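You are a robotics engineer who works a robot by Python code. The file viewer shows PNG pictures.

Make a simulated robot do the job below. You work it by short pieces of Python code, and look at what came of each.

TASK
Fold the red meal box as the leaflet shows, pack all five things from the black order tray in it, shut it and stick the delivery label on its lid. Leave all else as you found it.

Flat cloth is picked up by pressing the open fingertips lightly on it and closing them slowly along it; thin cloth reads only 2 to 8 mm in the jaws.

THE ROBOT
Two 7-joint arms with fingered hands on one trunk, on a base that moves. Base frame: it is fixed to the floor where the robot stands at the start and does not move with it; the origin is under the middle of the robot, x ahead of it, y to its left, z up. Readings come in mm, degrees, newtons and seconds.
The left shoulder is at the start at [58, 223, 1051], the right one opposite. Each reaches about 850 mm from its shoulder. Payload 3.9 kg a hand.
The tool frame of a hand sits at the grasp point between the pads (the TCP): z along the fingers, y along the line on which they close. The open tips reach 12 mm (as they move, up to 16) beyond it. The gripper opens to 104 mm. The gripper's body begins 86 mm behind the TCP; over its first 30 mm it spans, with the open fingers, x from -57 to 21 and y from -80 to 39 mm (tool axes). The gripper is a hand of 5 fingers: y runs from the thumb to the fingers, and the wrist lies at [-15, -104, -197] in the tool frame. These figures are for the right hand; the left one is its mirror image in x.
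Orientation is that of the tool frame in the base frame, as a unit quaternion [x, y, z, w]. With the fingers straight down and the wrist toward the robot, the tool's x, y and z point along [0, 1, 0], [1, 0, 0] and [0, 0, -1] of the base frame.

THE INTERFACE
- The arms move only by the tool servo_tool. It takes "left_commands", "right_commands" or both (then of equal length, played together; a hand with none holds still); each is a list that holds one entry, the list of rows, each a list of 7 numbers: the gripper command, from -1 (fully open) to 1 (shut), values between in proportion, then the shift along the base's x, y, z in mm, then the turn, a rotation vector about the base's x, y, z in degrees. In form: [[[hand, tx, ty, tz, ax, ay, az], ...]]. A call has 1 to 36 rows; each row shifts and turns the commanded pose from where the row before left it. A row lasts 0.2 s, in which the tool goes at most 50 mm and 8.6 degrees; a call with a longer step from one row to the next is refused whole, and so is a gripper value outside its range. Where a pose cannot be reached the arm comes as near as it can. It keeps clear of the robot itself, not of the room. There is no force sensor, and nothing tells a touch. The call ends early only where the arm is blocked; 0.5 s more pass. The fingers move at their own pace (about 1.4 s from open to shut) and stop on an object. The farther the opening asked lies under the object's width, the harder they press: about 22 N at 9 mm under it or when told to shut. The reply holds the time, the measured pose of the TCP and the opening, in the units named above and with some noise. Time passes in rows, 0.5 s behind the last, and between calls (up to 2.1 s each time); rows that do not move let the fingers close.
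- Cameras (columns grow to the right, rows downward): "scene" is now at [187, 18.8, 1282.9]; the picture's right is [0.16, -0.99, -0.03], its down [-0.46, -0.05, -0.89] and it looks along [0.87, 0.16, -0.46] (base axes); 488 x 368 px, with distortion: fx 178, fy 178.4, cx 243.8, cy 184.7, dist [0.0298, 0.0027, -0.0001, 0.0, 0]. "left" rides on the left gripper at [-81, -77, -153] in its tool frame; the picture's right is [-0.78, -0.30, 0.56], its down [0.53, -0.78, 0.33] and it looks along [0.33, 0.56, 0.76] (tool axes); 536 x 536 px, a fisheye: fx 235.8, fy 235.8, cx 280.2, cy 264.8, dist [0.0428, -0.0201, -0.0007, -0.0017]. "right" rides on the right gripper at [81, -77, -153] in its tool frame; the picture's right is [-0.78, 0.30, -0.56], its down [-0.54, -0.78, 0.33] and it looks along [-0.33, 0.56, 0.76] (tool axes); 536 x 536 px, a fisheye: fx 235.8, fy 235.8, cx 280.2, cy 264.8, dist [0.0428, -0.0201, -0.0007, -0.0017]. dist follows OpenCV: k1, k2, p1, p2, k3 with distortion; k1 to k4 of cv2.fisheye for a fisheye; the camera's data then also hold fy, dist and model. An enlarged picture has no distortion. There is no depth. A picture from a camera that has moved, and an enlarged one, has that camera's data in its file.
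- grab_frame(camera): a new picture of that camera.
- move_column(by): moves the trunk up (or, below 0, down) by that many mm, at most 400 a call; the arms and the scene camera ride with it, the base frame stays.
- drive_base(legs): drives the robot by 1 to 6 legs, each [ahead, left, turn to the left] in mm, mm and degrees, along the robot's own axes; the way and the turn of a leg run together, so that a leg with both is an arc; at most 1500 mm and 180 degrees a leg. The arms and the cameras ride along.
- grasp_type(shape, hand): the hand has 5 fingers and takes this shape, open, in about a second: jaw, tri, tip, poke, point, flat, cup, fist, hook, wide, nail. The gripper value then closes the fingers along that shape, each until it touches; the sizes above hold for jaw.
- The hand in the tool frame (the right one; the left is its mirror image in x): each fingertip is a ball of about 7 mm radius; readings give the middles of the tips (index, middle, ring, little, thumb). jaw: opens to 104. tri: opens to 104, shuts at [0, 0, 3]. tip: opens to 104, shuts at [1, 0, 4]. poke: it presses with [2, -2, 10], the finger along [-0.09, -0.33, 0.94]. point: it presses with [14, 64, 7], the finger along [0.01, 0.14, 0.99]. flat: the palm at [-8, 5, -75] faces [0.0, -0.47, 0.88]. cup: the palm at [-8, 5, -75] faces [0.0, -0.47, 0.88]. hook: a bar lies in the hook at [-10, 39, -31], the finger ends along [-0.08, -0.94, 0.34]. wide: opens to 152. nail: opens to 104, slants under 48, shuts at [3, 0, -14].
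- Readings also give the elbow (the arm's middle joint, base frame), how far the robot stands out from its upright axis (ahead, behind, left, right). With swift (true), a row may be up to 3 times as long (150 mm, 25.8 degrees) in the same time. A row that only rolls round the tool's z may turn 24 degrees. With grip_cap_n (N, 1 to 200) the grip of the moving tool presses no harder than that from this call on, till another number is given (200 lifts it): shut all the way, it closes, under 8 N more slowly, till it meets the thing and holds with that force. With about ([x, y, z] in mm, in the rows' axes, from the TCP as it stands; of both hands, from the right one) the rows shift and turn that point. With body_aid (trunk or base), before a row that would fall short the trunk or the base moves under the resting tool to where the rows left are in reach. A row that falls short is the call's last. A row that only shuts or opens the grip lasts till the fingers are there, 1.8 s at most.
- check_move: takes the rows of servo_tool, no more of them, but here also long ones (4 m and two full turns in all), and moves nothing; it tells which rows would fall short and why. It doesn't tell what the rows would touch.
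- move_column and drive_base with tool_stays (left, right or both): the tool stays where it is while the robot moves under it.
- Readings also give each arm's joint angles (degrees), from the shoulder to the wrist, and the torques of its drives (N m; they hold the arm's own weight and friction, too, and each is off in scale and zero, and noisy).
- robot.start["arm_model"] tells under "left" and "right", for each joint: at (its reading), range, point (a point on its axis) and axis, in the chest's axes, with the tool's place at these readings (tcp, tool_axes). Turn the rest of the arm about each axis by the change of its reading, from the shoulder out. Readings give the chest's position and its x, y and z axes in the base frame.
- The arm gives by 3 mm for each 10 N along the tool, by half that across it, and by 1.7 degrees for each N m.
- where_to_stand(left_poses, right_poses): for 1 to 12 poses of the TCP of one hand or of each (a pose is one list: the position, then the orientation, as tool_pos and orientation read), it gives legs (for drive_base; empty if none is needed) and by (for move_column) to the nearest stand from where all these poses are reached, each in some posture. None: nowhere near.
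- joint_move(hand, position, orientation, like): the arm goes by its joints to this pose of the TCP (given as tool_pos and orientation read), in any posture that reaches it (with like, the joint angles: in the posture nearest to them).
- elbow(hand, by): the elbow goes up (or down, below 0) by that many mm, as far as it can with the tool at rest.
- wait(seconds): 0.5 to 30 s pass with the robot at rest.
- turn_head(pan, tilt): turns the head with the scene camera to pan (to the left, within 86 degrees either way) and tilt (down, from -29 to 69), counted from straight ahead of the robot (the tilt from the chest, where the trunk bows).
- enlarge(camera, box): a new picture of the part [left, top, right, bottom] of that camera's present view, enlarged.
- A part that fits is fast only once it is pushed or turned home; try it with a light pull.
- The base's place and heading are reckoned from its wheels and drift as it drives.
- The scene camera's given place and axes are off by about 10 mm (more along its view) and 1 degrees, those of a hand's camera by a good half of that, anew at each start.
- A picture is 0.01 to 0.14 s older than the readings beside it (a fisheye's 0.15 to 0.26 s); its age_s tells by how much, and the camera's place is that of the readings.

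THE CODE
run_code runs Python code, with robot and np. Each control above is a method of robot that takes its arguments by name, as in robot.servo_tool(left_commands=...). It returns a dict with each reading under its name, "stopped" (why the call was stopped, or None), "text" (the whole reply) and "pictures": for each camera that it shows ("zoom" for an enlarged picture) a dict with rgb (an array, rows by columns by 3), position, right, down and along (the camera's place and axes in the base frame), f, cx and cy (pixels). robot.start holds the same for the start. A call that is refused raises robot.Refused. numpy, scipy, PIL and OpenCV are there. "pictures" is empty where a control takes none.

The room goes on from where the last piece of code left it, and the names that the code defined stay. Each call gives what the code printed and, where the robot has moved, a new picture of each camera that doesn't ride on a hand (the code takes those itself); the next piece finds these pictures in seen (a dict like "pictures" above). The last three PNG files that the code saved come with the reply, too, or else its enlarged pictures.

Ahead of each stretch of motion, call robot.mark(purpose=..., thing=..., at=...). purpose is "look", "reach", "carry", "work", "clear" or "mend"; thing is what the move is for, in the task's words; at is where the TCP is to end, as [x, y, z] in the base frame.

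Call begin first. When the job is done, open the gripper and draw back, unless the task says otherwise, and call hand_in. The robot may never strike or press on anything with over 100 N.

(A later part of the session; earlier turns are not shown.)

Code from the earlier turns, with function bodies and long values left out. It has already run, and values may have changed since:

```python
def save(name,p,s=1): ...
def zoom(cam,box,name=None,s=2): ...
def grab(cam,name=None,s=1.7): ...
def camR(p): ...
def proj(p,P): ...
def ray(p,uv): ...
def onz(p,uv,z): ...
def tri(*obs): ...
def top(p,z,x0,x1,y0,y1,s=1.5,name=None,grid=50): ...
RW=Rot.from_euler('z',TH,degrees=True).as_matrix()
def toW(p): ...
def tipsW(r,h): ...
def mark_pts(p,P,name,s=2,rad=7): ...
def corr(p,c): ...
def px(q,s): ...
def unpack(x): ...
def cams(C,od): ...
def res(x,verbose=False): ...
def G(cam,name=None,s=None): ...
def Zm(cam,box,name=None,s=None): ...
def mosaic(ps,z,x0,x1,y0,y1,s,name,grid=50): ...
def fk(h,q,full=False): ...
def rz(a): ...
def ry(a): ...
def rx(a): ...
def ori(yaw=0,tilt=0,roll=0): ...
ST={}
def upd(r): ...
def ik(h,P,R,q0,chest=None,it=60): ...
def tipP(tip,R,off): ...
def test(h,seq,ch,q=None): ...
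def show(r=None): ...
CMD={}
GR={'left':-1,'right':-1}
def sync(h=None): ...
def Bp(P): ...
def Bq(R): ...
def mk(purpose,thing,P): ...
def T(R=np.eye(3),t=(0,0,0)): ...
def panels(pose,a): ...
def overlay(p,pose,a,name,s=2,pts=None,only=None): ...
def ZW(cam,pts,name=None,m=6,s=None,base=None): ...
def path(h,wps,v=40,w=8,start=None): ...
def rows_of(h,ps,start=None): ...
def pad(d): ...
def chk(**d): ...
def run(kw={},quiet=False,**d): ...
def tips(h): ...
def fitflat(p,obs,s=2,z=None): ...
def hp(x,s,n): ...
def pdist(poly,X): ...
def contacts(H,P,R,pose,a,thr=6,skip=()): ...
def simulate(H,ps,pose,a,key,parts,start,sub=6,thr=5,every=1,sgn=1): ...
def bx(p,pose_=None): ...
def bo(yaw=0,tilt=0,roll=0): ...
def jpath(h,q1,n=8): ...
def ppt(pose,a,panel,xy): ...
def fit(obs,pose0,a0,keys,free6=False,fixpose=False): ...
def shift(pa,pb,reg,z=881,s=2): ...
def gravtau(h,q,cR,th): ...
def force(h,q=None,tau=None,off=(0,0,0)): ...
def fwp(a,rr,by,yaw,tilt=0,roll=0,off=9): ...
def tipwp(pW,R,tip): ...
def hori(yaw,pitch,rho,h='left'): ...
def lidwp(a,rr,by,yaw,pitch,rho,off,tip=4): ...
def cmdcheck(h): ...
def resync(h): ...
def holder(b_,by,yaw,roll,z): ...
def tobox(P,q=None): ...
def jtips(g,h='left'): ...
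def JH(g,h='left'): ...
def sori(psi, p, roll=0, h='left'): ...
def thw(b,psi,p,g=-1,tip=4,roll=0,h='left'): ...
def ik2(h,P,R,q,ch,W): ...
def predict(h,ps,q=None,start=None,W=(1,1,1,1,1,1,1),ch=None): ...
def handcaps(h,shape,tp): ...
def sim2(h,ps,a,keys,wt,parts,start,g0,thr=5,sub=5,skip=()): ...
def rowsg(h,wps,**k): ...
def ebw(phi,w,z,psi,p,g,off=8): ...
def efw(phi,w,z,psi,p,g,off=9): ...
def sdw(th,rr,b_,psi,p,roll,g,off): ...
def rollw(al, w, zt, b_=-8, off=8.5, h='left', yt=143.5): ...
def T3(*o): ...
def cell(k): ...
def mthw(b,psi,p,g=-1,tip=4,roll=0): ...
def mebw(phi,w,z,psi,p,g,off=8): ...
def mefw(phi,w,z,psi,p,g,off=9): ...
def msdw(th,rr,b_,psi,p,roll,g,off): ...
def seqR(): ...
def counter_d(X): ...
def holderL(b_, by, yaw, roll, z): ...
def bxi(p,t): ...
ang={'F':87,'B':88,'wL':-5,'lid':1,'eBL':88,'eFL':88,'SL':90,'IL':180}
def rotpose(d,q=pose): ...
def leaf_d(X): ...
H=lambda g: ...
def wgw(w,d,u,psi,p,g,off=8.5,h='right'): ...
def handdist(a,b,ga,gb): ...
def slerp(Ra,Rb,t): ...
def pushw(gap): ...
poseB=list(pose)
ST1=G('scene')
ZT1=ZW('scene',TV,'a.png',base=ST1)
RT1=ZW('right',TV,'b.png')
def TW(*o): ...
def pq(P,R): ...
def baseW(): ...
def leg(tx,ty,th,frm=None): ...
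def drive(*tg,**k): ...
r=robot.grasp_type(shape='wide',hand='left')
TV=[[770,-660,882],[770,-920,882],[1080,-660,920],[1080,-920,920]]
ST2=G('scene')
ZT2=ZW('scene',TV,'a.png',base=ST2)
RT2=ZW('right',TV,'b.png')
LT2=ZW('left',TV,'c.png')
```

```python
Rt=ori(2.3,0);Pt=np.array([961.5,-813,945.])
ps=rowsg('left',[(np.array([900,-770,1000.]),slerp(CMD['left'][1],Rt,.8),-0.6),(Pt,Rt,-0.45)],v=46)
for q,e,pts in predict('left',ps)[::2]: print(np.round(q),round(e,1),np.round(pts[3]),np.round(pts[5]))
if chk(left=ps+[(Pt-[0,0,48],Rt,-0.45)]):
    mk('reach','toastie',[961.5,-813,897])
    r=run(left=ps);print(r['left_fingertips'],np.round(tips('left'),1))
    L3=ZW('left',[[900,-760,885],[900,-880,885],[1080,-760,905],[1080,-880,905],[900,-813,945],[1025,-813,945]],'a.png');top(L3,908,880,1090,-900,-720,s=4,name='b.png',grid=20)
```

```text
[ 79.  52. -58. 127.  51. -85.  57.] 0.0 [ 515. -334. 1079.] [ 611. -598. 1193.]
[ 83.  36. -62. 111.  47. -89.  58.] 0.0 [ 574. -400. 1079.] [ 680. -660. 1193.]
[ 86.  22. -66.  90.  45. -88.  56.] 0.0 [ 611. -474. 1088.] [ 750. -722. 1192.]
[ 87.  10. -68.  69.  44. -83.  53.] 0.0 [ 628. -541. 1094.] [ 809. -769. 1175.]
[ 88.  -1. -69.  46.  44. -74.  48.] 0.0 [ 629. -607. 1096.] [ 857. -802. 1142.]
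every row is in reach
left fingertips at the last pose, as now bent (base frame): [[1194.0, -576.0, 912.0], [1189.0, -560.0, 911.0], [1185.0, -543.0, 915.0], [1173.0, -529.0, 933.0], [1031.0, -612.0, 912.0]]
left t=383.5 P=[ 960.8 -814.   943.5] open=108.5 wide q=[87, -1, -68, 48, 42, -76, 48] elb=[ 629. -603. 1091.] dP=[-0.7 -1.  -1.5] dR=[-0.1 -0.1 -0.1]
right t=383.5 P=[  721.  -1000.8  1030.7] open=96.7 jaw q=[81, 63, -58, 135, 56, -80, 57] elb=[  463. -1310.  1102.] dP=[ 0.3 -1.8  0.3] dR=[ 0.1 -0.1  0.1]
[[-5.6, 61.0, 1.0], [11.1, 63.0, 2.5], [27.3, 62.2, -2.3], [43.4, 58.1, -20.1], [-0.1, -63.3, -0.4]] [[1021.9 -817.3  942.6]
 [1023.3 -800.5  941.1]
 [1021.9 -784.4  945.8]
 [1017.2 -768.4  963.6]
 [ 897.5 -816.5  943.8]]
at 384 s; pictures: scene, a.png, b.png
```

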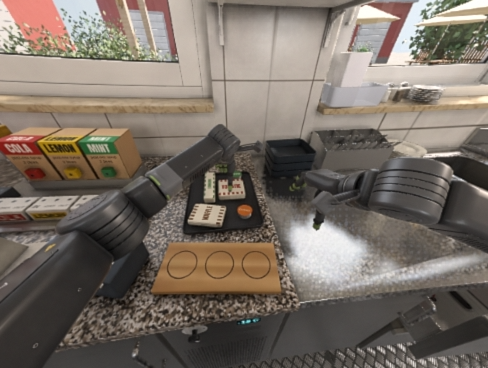

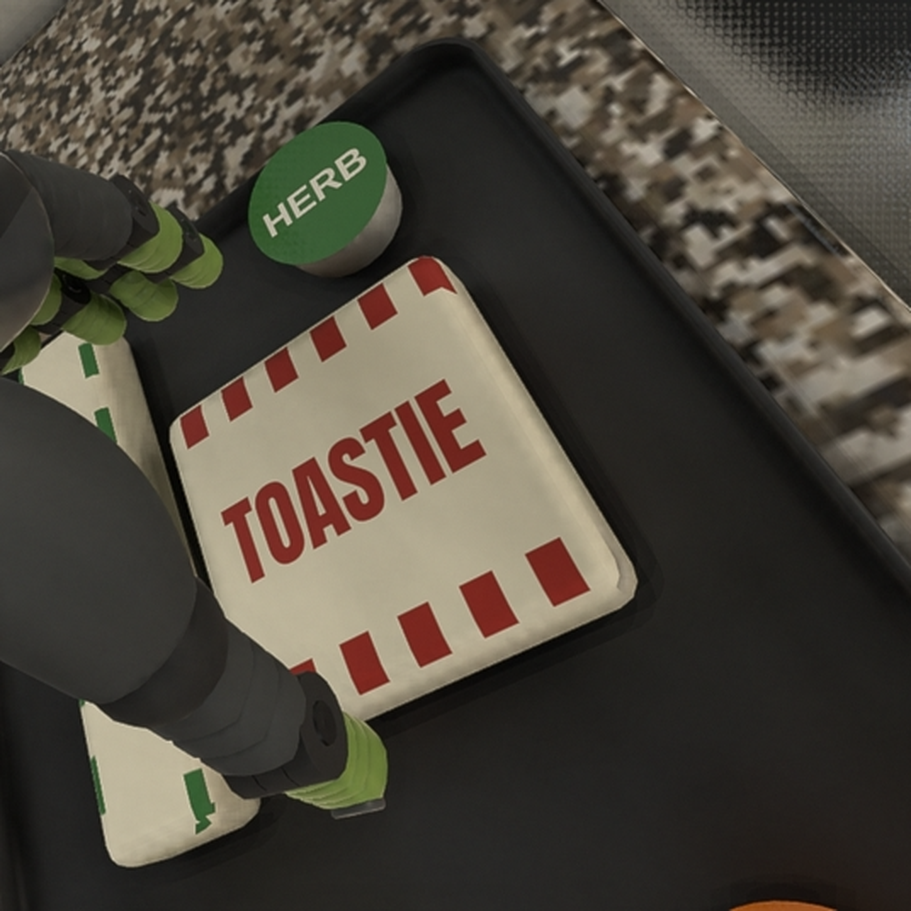

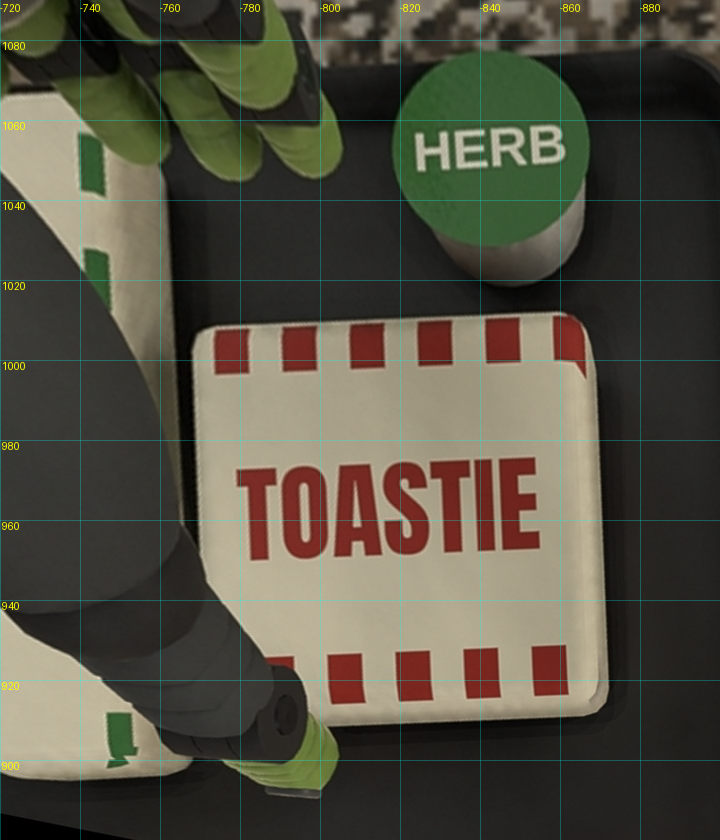

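```python
Pg=np.array([962.3,-813,898.])
r=run(left=path('left',[(Pg+[0,0,14],Rt,-0.45,1),(Pg,Rt,-0.45,1),(Pg,Rt,1,1),(None,None,1,1)]),kw={'grip_cap_n':14});print(np.round(tips('left'),1),force('left'))
CLt=(np.array([722,-480,1018.]),ori(0,0),1)
mk('carry','toastie',CLt[0])
r=run(left=path('left',[(Pg+[0,0,15],Rt,1,1),(Pg+[-8,0,50],Rt,1,1)]))
L4=ZW('left',[[900,-760,925],[900,-880,925],[1030,-760,965],[1030,-880,945]],'a.png')
Z4=ZW('scene',[[890,-740,885],[890,-900,885],[1060,-740,1000],[1060,-900,1000]],'b.png')
```

```text
left t=388.1 P=[ 962.5 -812.7  900.3] open=103.1 wide q=[84, 0, -71, 47, 42, -71, 50] elb=[ 626. -601. 1072.] dP=[0.2 0.3 2.3] dR=[-0.2  0.  -0.2]
right t=388.1 P=[  720.5 -1000.7  1030.9] open=96.7 jaw q=[81, 63, -58, 135, 56, -80, 57] elb=[  465. -1311.  1096.] dP=[-0.2 -1.7  0.5] dR=[ 0.1 -0.1  0.1]
[[1022.3 -815.9  897.7]
 [1016.9 -800.2  896.7]
 [1016.4 -783.5  899.6]
 [1012.5 -768.5  916.6]
 [ 903.4 -815.7  898.3]] (array([ 3.7, -0.5, -4.5]), array([ 0.3, -0.2, -0.8, -0.2,  0.1, -0.1, -0.1]))
left t=389.3 P=[ 955.8 -812.7  948. ] open=103.0 wide q=[87, 0, -68, 51, 43, -77, 50] elb=[ 631. -594. 1095.] dP=[1.5 0.3 0. ] dR=[-0.1  0.1 -0.1]
right t=389.3 P=[  721.2 -1000.9  1030.7] open=96.7 jaw q=[81, 63, -58, 135, 56, -80, 57] elb=[  465. -1311.  1096.] dP=[ 0.5 -1.9  0.3] dR=[ 0.1 -0.1  0.1]
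at 391 s; pictures: scene, a.png, b.png
```

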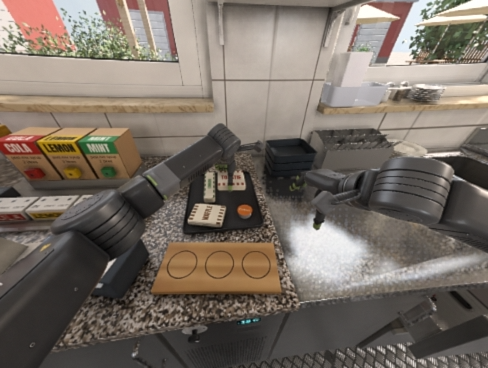

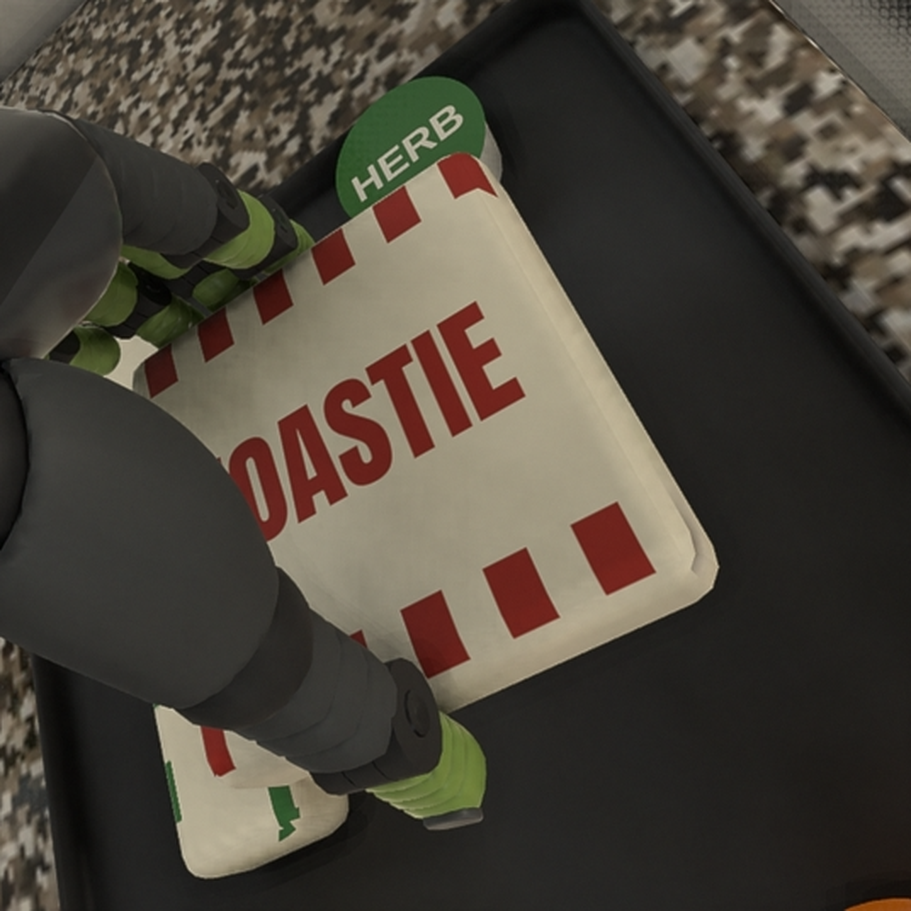

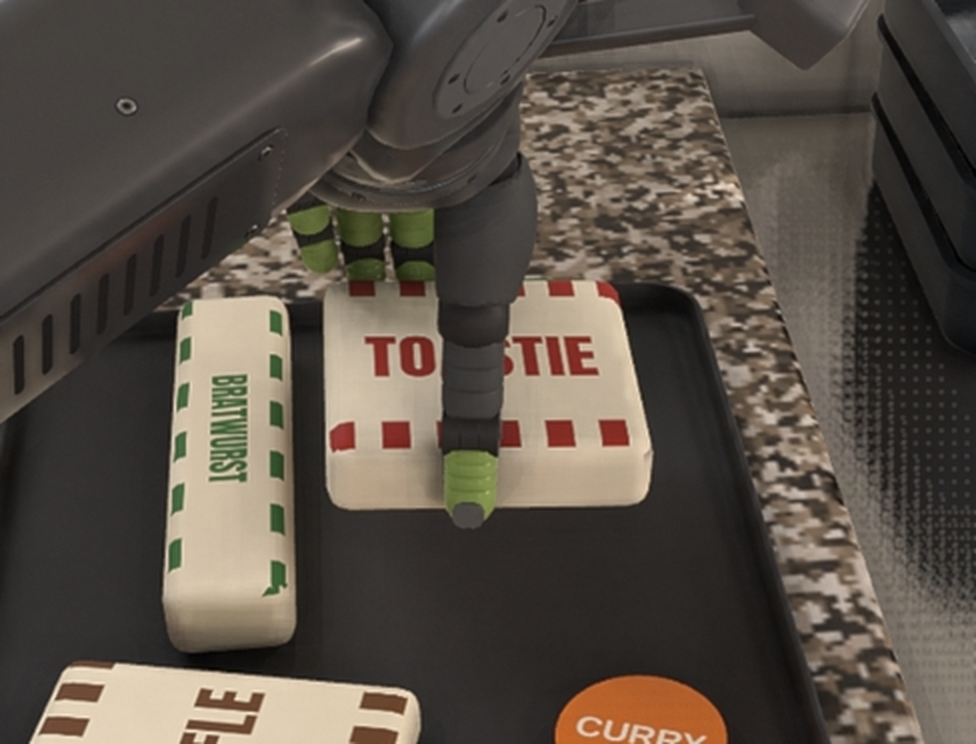

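```python
Rwf=ori(-10.5,0);Pwf=np.array([829.5,-736,943.])
pl=rowsg('left',[(np.array([905,-750,1000.]),ori(1,0),1),CLt],v=44)
pr=rowsg('right',[(None,None,-1,5),(np.array([800,-810,985.]),slerp(CMD['right'][1],Rwf,.8),-0.85),(Pwf,Rwf,-0.78)],v=44)
PL=predict('left',pl);print(len(pl),len(pr))
for i in range(len(pr)):
    a=pl[min(i,len(pl)-1)];b=pr[i];pts=PL[min(i,len(pl)-1)][2];Hb=H(b[2]);Y=b[0]+Hb[0]@b[1].T;fa=np.linspace(pts[3],pts[5],15)
    print(i,handdist(a,b,-1,b[2]),round(float((np.linalg.norm(Y[:,None]-fa[None],axis=2)-Hb[1][:,None]-50).min())),np.round(pts[3]))
if chk(left=pl,right=pr+[(Pwf-[0,0,45],Rwf,-0.78)]):
    mk('reach','waffle',[829.5,-736,898])
    r=run(left=pl,right=pr);print(np.round(tips('right'),1))
    R3=ZW('right',[[760,-680,885],[760,-800,885],[910,-680,905],[910,-800,905],[770,-730,945],[890,-745,945]],'a.png');top(R3,903,740,930,-820,-660,s=4.5,name='b.png',grid=20)
```

```text
11 13
0 118 177 [ 632. -565. 1092.]
1 134 196 [ 629. -537. 1094.]
2 150 215 [ 625. -511. 1097.]
3 169 231 [ 613. -473. 1091.]
4 194 247 [ 597. -437. 1086.]
5 158 215 [ 577. -404. 1083.]
6 122 186 [ 553. -372. 1082.]
7 90 165 [ 525. -343. 1083.]
8 73 155 [ 492. -316. 1086.]
9 78 159 [ 454. -292. 1092.]
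10 104 183 [ 412. -273. 1103.]
11 97 173 [ 412. -273. 1103.]
12 98 167 [ 412. -273. 1103.]
every row is in reach
left fingertips at the last pose, as now bent (base frame): [[864.0, -310.0, 1015.0], [859.0, -294.0, 1014.0], [855.0, -278.0, 1018.0], [848.0, -263.0, 1034.0], [750.0, -329.0, 1016.0]]
right fingertips at the last pose, as now bent (base frame): [[1023.0, -537.0, 895.0], [1025.0, -553.0, 894.0], [1026.0, -570.0, 898.0], [1024.0, -585.0, 917.0], [907.0, -546.0, 896.0]]
left t=397.2 P=[ 721.8 -479.4 1018.4] open=97.7 wide q=[75, 73, -49, 122, 70, -86, 44] elb=[ 414. -270. 1100.] dP=[-0.2  0.6  0.4] dR=[0.  0.  0.1]
right t=397.2 P=[ 829.  -736.6  942.4] open=92.3 jaw q=[85, 2, -75, 80, 40, -98, 80] elb=[  629. -1016.  1080.] dP=[-0.5 -0.6 -0.6] dR=[-0.  -0.2  0.1]
[[ 882.4 -740.1  938.6]
 [ 880.1 -756.7  938. ]
 [ 877.2 -774.   942.5]
 [ 873.5 -788.3  959.5]
 [ 775.2 -726.7  939.5]]
at 397 s; pictures: scene, a.png, b.png
```

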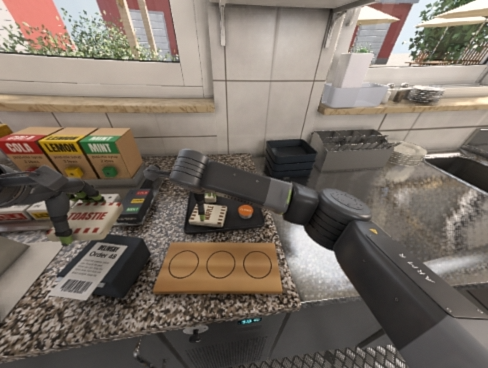

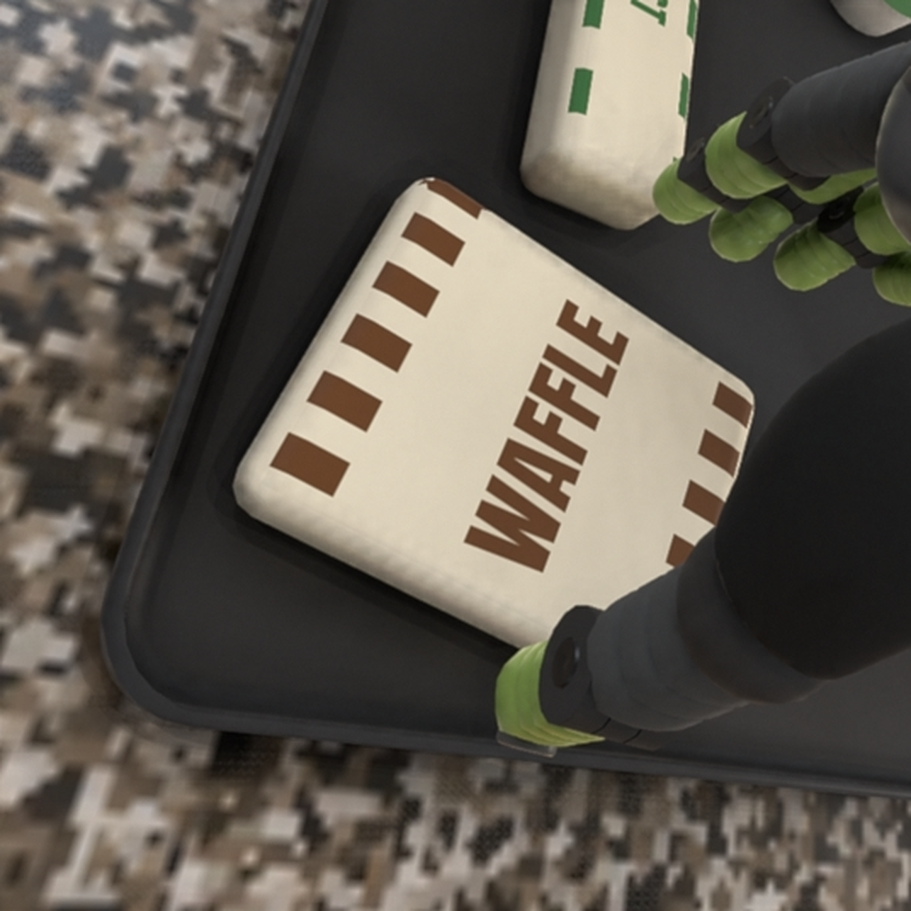

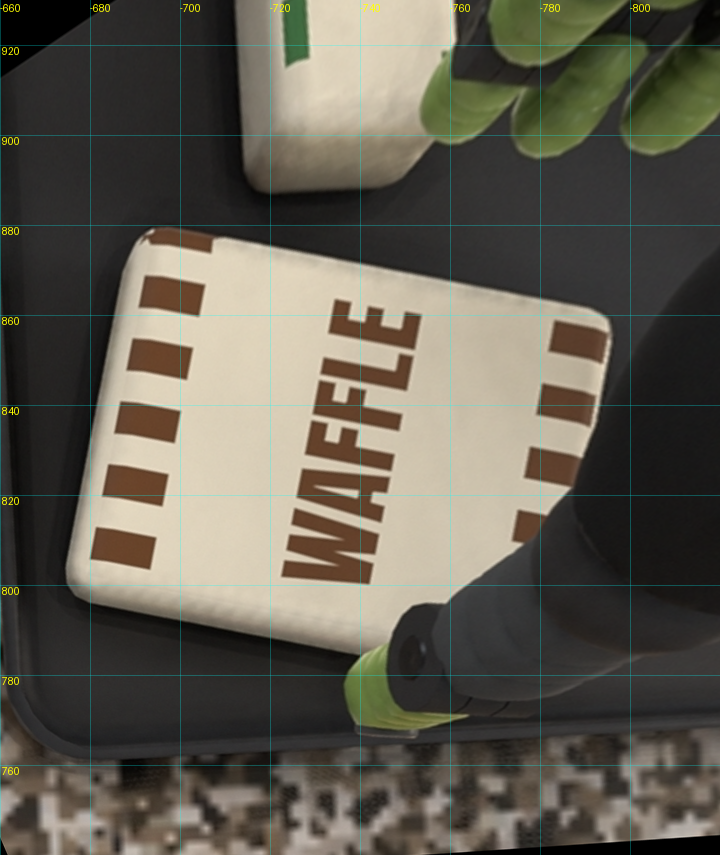

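```python
Pg=np.array([832.6,-735,898.])
r=run(right=path('right',[(Pg+[0,0,14],Rwf,-0.78,1),(Pg,Rwf,-0.78,1),(Pg,Rwf,1,1),(None,None,1,1)]),kw={'grip_cap_n':14});print(np.round(tips('right'),1),force('right'))
CRt=(np.array([722,-985,1018.]),ori(0,0),1)
mk('carry','waffle',CRt[0])
pr=rowsg('right',[(Pg+[0,0,15],Rwf,1,1),(Pg+[-10,-10,55],Rwf,1,1),(np.array([790,-830,1000.]),ori(-5,0),1),CRt],v=44)
r=run(right=pr)
def held(h): P,R=ST[h];return [P+R@np.array(v) for v in([-60,-60,-15],[60,60,-15],[-60,60,20],[60,-60,20])]
R4=ZW('right',held('right'),'a.png');L4=ZW('left',held('left'),'b.png');print(r['stands out'])
```

```text
left t=399.0 P=[ 721.9 -479.2 1018.4] open=96.9 wide q=[75, 73, -49, 122, 70, -86, 44] elb=[ 414. -270. 1100.] dP=[-0.1  0.8  0.4] dR=[0.  0.  0.1]
right t=399.0 P=[ 830.2 -734.8  896.9] open=80.3 jaw q=[81, 2, -77, 79, 37, -94, 81] elb=[  626. -1015.  1056.] dP=[-2.4  0.2 -1.1] dR=[-0.  -0.2  0.1]
[[ 877.4 -737.3  893. ]
 [ 875.4 -754.1  893. ]
 [ 871.6 -771.3  897.4]
 [ 866.1 -785.5  909.9]
 [ 784.1 -725.3  894.1]] (array([ 3.6, -0.9, -2.5]), array([ 0.5, -0.2, -0.5, -0.4,  0.5,  0. , -0.1]))
left t=401.5 P=[ 722.7 -480.2 1016.6] open=93.5 wide q=[75, 73, -49, 122, 70, -86, 44] elb=[ 413. -272. 1103.] dP=[ 0.7 -0.2 -1.4] dR=[0.  0.  0.1]
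right t=401.5 P=[ 721.5 -985.4 1015.5] open=80.4 jaw q=[87, 51, -62, 126, 63, -98, 66] elb=[  524. -1272.  1105.] dP=[-0.5 -0.4 -2.5] dR=[ 0.  -0.4 -0. ]
[524.0, 396.0, 608.0, 540.0]
at 401 s; pictures: scene, a.png, b.png
```

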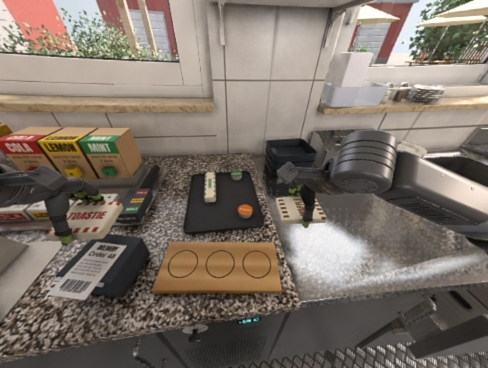

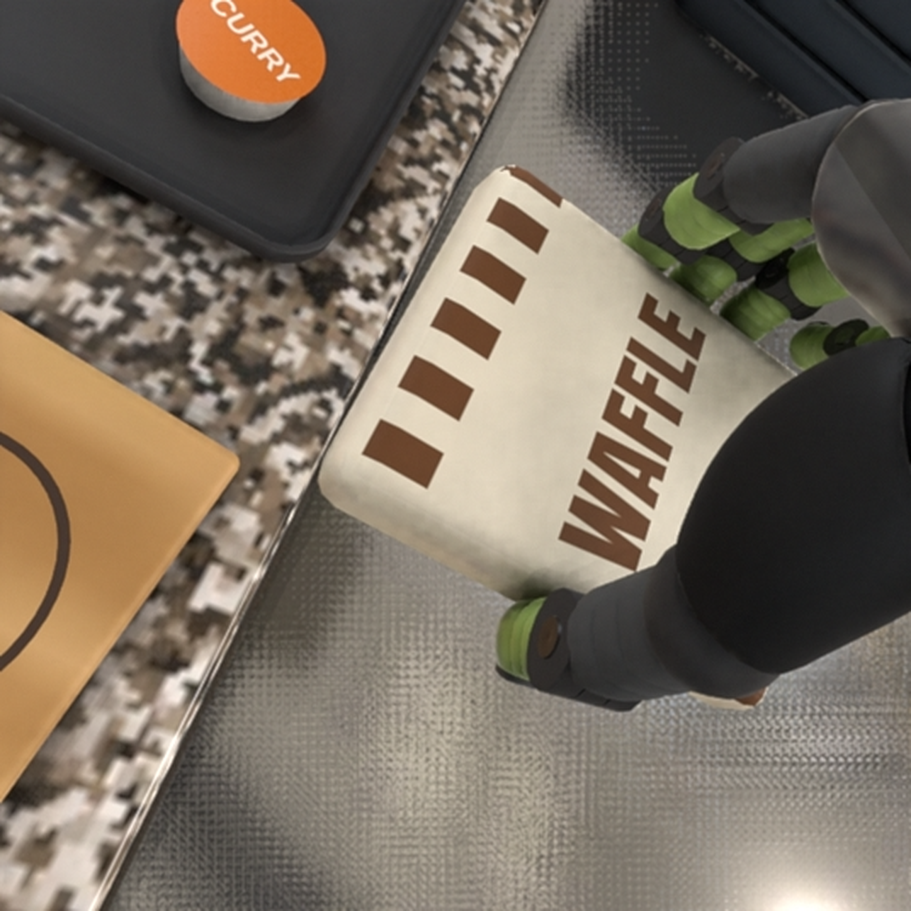

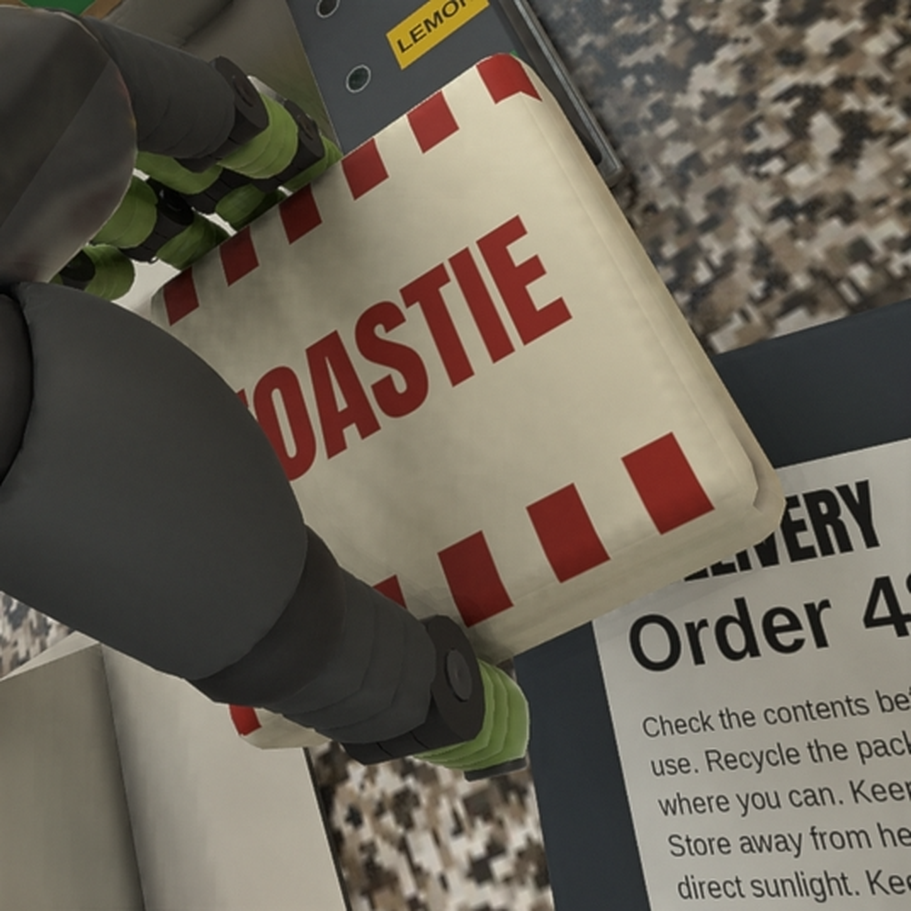

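```python
print(r['left_fingertips'])
Z4=ZW('scene',held('left'),'a.png',m=14)
r=robot.grab_frame(camera='left');print({k:v for k,v in r.items() if k.startswith('left_') and 'joint' not in k})
Z5=ZW('right',held('left'),'b.png',m=14)
```

```text
[[-4.2, 56.7, 2.7], [10.8, 53.9, 4.2], [27.2, 53.8, 1.2], [42.8, 51.8, -15.9], [0.1, -58.1, 2.2]]
{}
Traceback (most recent call last):
  File "code147", line 4, in <module>
    Z5=ZW('right',held('left'),'b.png',m=14)
  File "code21", line 40, in ZW
    return Zm(cam,b,name,s)
  File "code15", line 7, in Zm
    p=robot.enlarge(camera=cam,box=[float(b) for b in box])['pictures']['zoom']
      ~~~~~~~~~~~~~^^^^^^^^^^^^^^^^^^^^^^^^^^^^^^^^^^^^^^^^
Refused: 236033.8431952117 is not a number from 0 to 536
at 401 s; pictures: a.png
```

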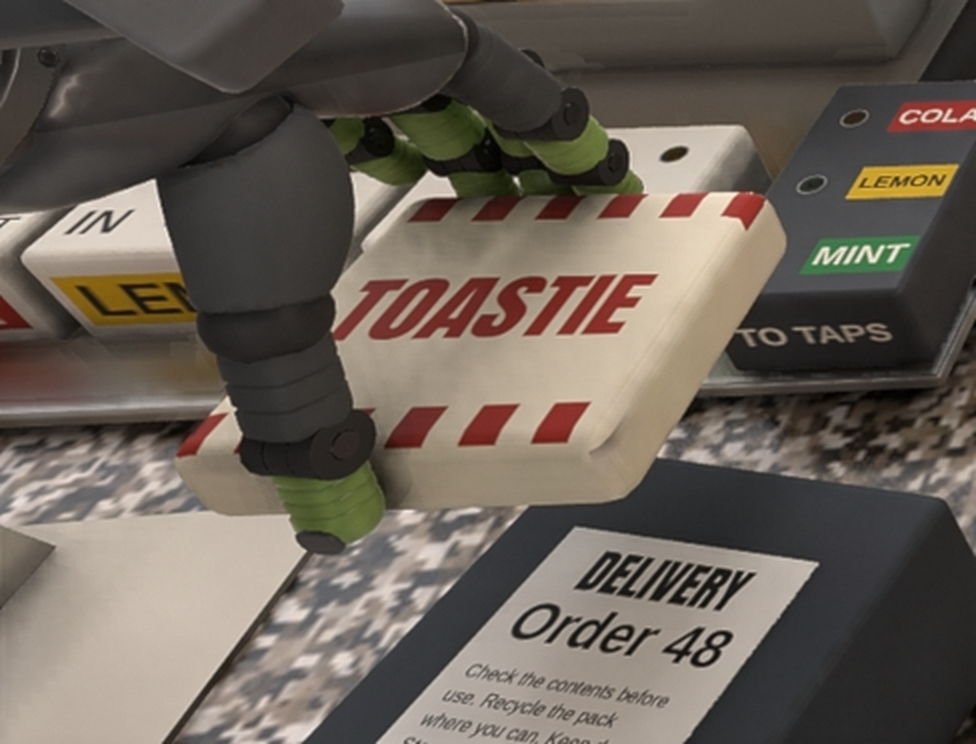

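```python
mk('carry','toastie',[550,650,1018])
r=drive((100,-760,0),(105,325,0))
pose=list(poseB)
VB=lambda:[bx([90,170,80]),bx([90,-170,80]),bx([90,150,250]),bx([90,-150,250]),bx([-90,-130,0]),bx([-90,130,0])]
Z2=ZW('scene',VB());overlay(Z2,pose,ang,'a.png');R2=G('right');overlay(R2,pose,ang,'b.png',1.8)
```

```text
legs [[-171.6, 45.0, -0.1], [5.0, 1085.0, 0.0]] -> [111.7 326.8   0.3] None
left t=408.3 P=[ 560.5  654.5 1017.5] open=103.4 wide q=[75, 73, -49, 122, 70, -86, 44] elb=[ 253.  861. 1099.] dP=[ 0.4  0.3 -0.6] dR=[0. 0. 0.]
right t=408.3 P=[ 560.9  149.2 1016.5] open=80.4 jaw q=[87, 51, -62, 126, 63, -98, 66] elb=[ 366. -140. 1108.] dP=[-0.5  1.2  0.8] dR=[0. 0. 0.]
at 408 s; pictures: scene, a.png, b.png
```

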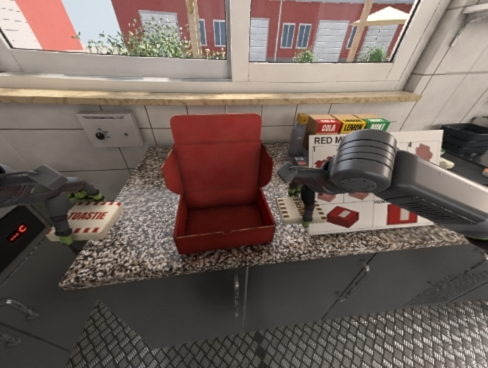

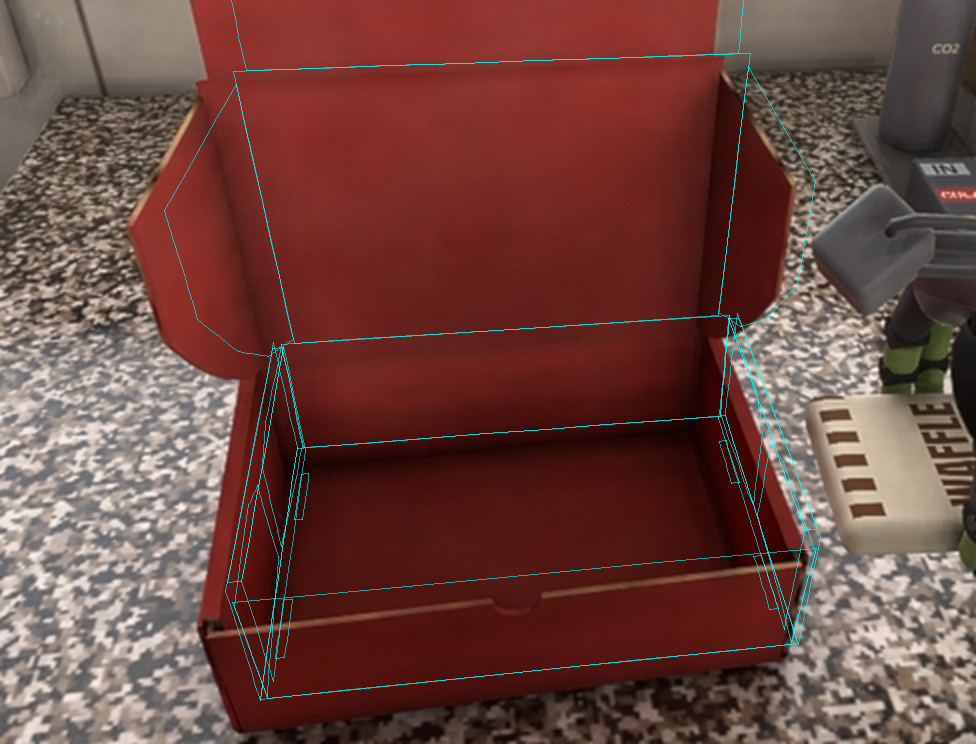

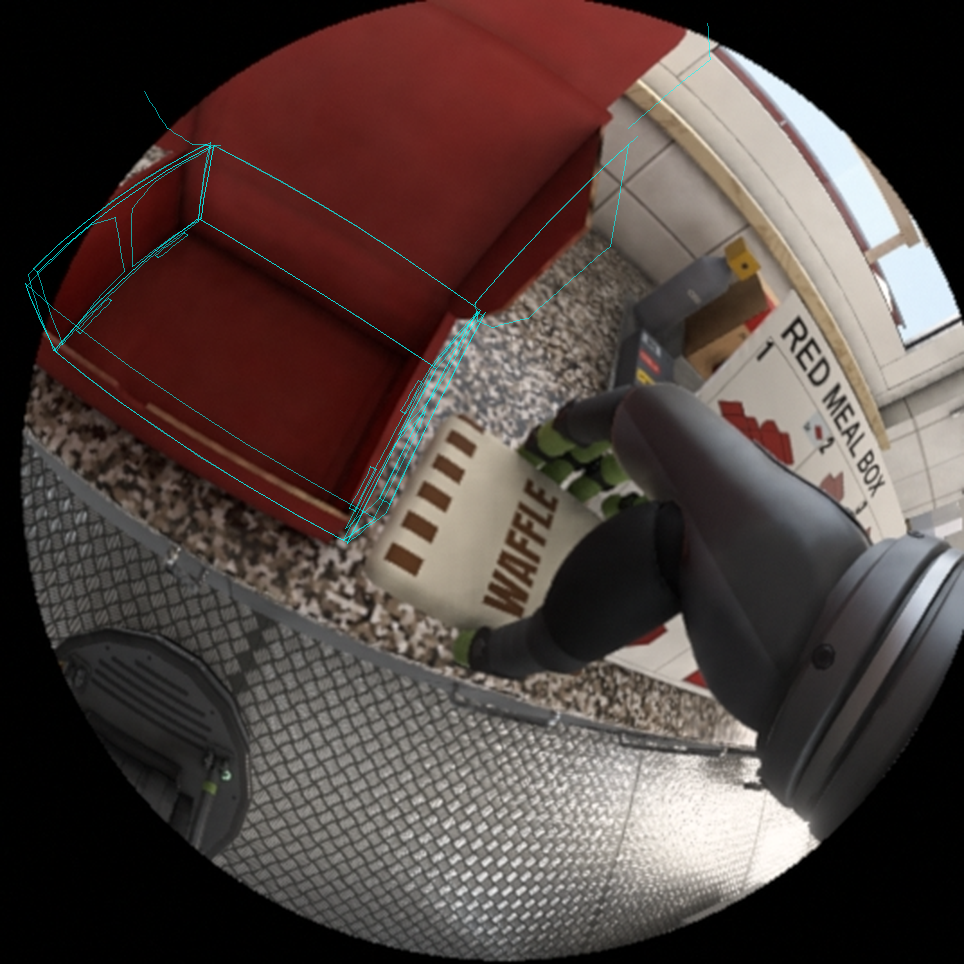

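```python
obs=[(Z2,2,(207,637),'F',(81,-130)),(Z2,2,(800,563),'F',(81,130)),(Z2,2,(238,730),'floor',(-86.5,133.5)),(Z2,2,(784,659),'floor',(-86.5,-133.5)),(Z2,2,(197,81),'lid',(169,123)),(Z2,2,(724,57),'lid',(169,-123)),(Z2,2,(130,224),'wL',(137,70)),(Z2,2,(794,186),'wR',(137,-70))]
pf,af=fit(obs,pose,ang,['F','lid','wL','wR']);pose=[float(v) for v in pf]
S=G('scene');top(S,882,430,830,0,780,s=1.2,name='a.png')
overlay(R2,pose,af,'b.png',1.8)
```

```text
pose [632.9 342.9   4.7] {'F': 85.6, 'B': 88.0, 'wL': 68.6, 'lid': 3.7, 'eBL': 88.0, 'eFL': 88.0, 'SL': 90.0, 'IL': 180.0, 'eBR': 89.0, 'eFR': 89.0, 'SR': 90.0, 'IR': 180.0, 'wR': 73.9} res [1.  1.1 0.7 0.5 0.6 0.3 0.3 0.8]
at 408 s; pictures: a.png, b.png
```

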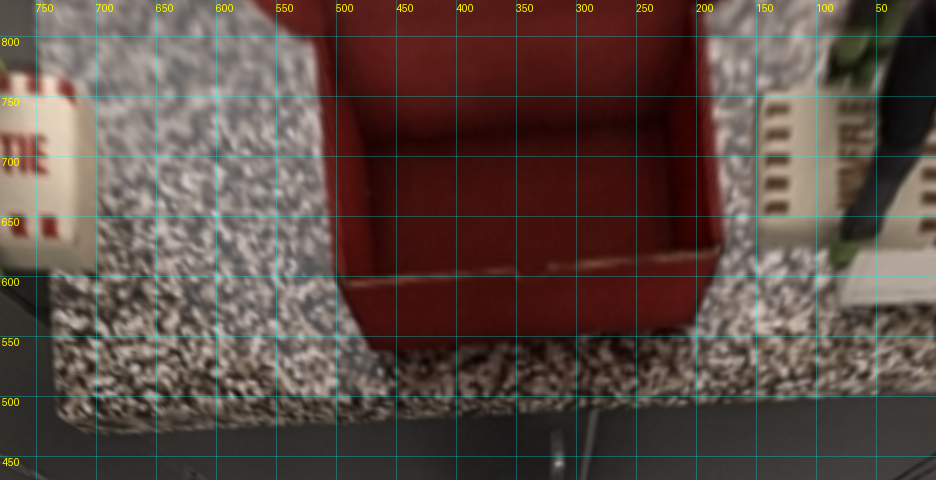

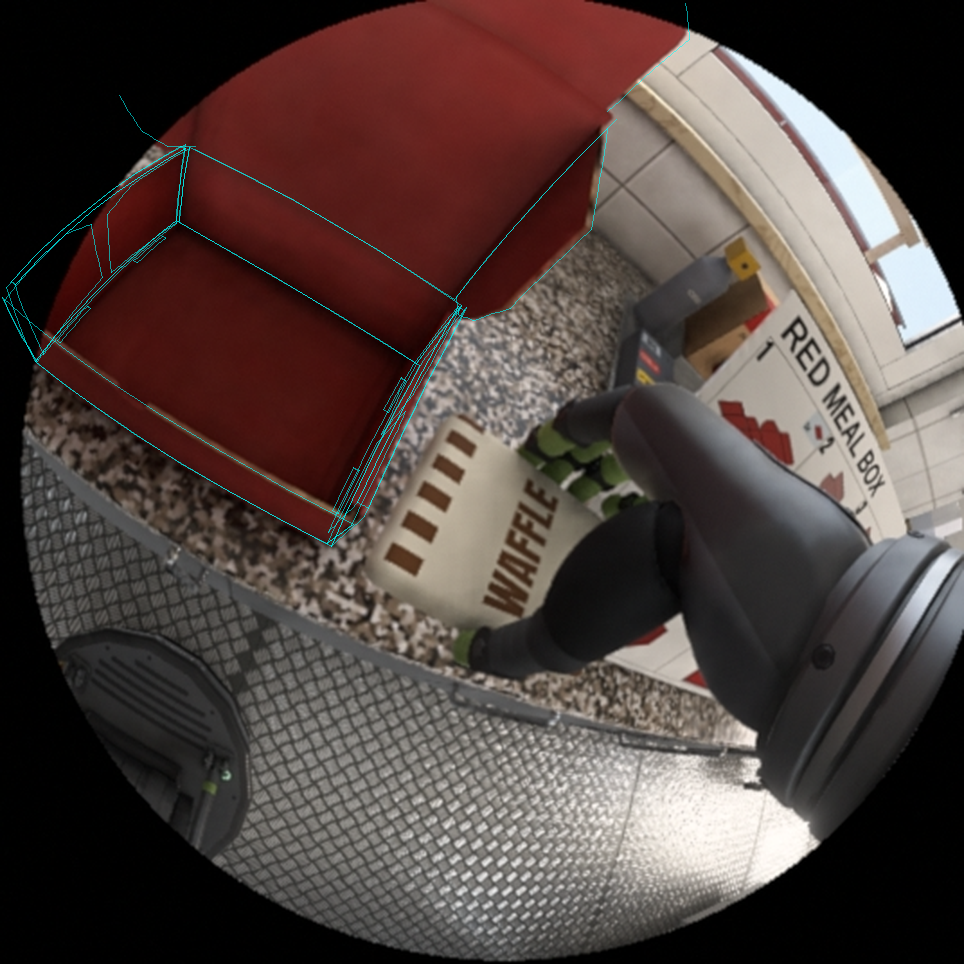

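```python
ang.update({k:af[k] for k in('F','lid','wL','wR')});poseB=list(pose)
Rb=bo(0,0)
Lin=[(bx([-82,170,130]),bo(-2,0),1),(bx([-76,75,126]),Rb,1),(bx([-30,60,116]),Rb,1),(bx([-2,60,98]),Rb,1),(bx([1,60,58]),Rb,1),(bx([1,60,26]),Rb,1),(bx([1,60,15]),Rb,1,1)]
ps=rowsg('left',Lin,v=44)
print([c for P,R,g in rowsg('left',Lin,v=10) for c in contacts(JH(-1),P,R,pose,ang,6) if c[0] not in('floor','counter')])
if chk(left=ps):
    mk('carry','toastie',Lin[-1][0])
    r=run(left=ps);print(force('left'),np.round(tobox(tips('left')),1))
    L4=ZW('left',held('left'),'a.png',m=25);Z2=ZW('scene',VB(),'b.png')
```

```text
[]
every row is in reach
left fingertips at the last pose, as now bent (base frame): [[587.0, 538.0, 897.0], [578.0, 553.0, 895.0], [574.0, 568.0, 899.0], [567.0, 583.0, 916.0], [474.0, 510.0, 898.0]]
left t=411.4 P=[629.2 402.1 900.7] open=101.4 wide q=[88, 30, -87, 108, 48, -86, 83] elb=[ 439.  699. 1095.] dP=[ 0.2 -0.7  1.2] dR=[-0.2 -0.2  0.1]
right t=411.4 P=[ 560.5  146.9 1016.8] open=80.4 jaw q=[87, 51, -62, 126, 63, -98, 66] elb=[ 366. -135. 1107.] dP=[-0.9 -1.2  1.1] dR=[0.1 0.1 0. ]
(array([-0.1,  0.1, -2.8]), array([ 0.7, -0. , -0.9,  0.2, -0.1,  0.4,  0. ])) [[ 59.   54.4  12.6]
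 [ 56.   70.8  11.7]
 [ 54.9  86.6  15. ]
 [ 52.8 102.3  32.1]
 [-57.2  58.9  14. ]]
at 411 s; pictures: scene, a.png, b.png
```

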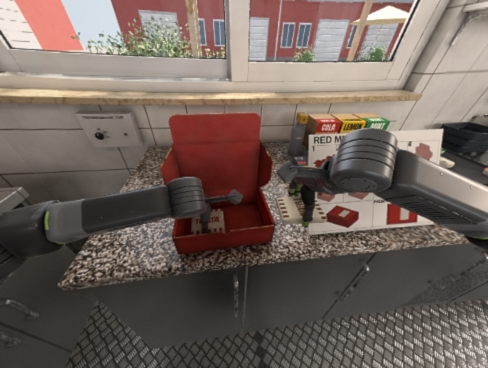

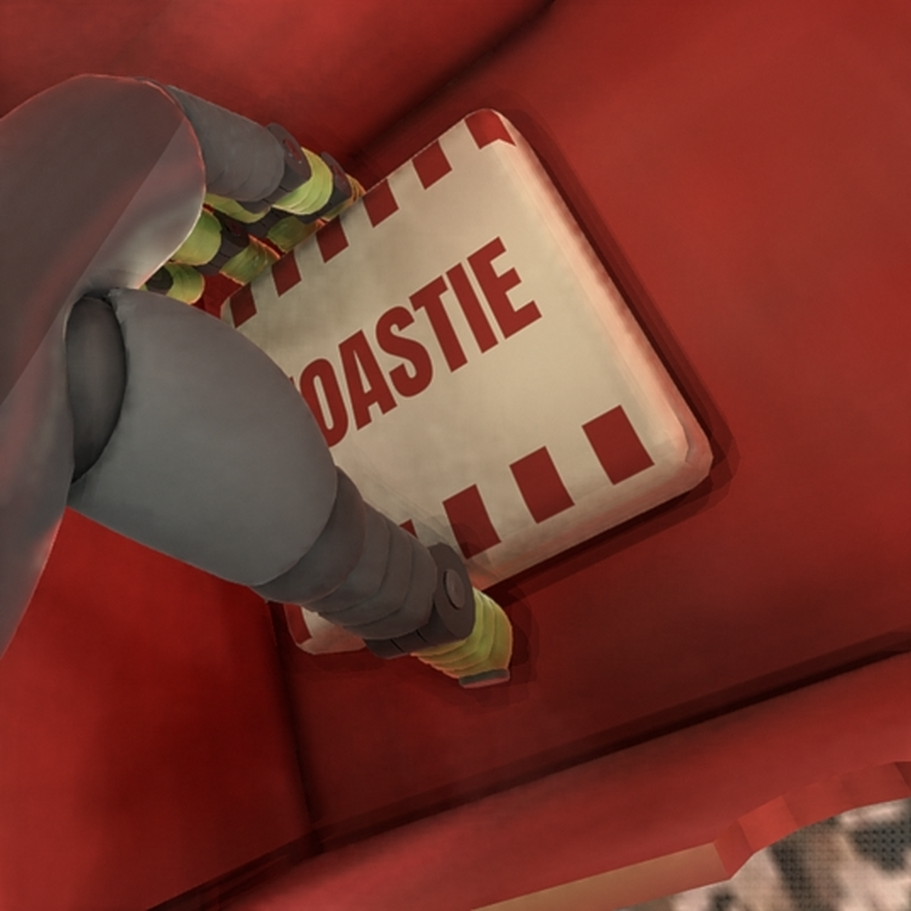

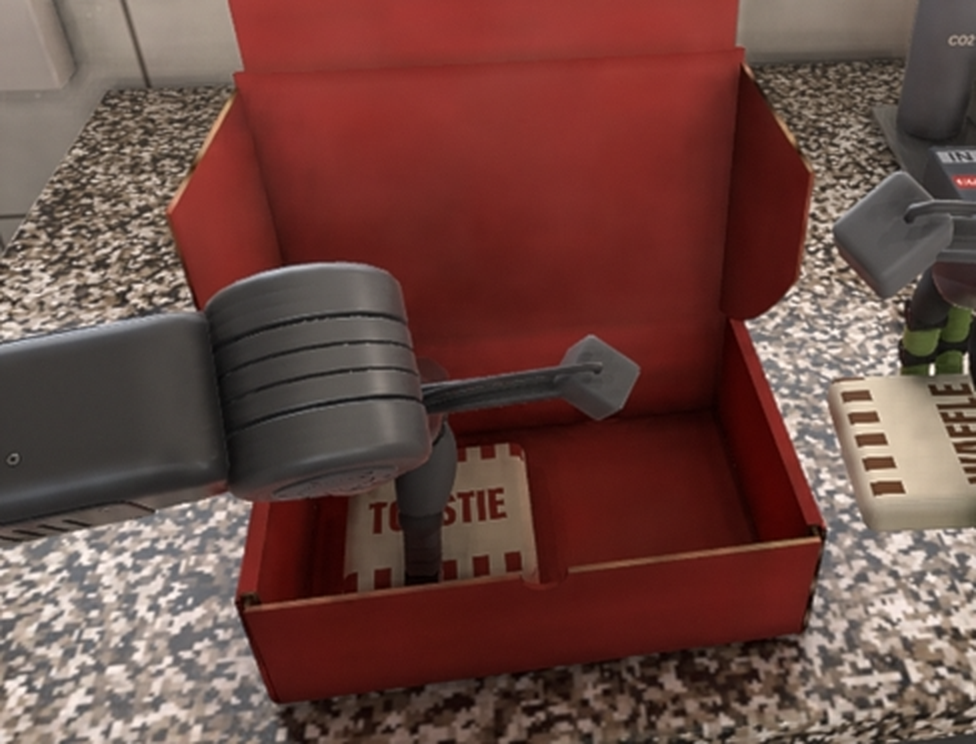

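```python
CLc=(np.array([555,530,1020.]),ori(-5,0),-0.3)
Lout=[(None,None,-0.5,1),(None,None,-0.5,1),(bx([0,60,58]),Rb,-0.5),(bx([-4,60,100]),Rb,-0.5),(bx([-70,75,126]),Rb,-0.4),CLc]
pl=rowsg('left',Lout,v=44)
Rin=[(None,None,1,7),(bx([-84,-150,130]),bo(-2,0),1),(bx([-72,-66,124]),Rb,1),(bx([-28,-53,114]),Rb,1),(bx([0,-53,96]),Rb,1),(bx([4,-53,56]),Rb,1),(bx([4,-53,23]),Rb,1),(bx([4,-53,12]),Rb,1,1)]
pr=rowsg('right',Rin,v=44);print(len(pl),len(pr),[handdist(pl[min(i,len(pl)-1)],pr[i],-1,-0.7) for i in range(len(pr))])
print([c for P,R,g in rowsg('left',Lout,v=10) for c in contacts(JH(-1),P,R,pose,ang,5) if c[0] not in('floor','counter')],[c for P,R,g in rowsg('right',Rin,v=10) for c in contacts(H(-0.7),P,R,pose,ang,5) if c[0] not in('floor','counter')])
if chk(left=pl,right=pr):
    mk('clear','toastie',CLc[0])
    r=run(left=pl[:7],quiet=True)
    mk('carry','waffle',Rin[-1][0])
    r=run(left=pl[7:],right=pr[7:]);print(force('right'),np.round(tobox(tips('right')),1))
    R4=ZW('right',held('right'),'a.png',m=25)
```

```text
9 16 [92, 92, 65, 50, 35, 29, 73, 83, 88, 48, 46, 48, 63, 79, 98, 105]
[] []
every row is in reach
left fingertips at the last pose, as now bent (base frame): [[489.0, 638.0, 1017.0], [483.0, 653.0, 1015.0], [481.0, 669.0, 1020.0], [477.0, 685.0, 1037.0], [372.0, 628.0, 1018.0]]
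right fingertips at the last pose, as now bent (base frame): [[609.0, 439.0, 893.0], [614.0, 423.0, 893.0], [618.0, 407.0, 897.0], [619.0, 392.0, 910.0], [520.0, 406.0, 894.0]]
left t=416.8 P=[ 554.   528.  1020.7] open=95.4 wide q=[96, 58, -72, 127, 69, -88, 62] elb=[ 331.  822. 1138.] dP=[-1.  -2.   0.7] dR=[ 0.  -0.4  0.1]
right t=416.8 P=[639.2 290.  896.5] open=80.3 jaw q=[79, 26, -77, 104, 43, -86, 69] elb=[ 439.  -19. 1051.] dP=[-2.  -0.4  0. ] dR=[0.  0.2 0.4]
(array([ 2.3, -2.5, -4.6]), array([ 0.4,  0.2, -0.5,  0. ,  0.4,  0.6,  0. ])) [[ 48.8 -46.9   7.9]
 [ 48.4 -63.9   7.7]
 [ 49.  -81.3  11.9]
 [ 45.4 -95.   25.6]
 [-45.5 -53.5   9. ]]
at 417 s; pictures: scene, a.png
```

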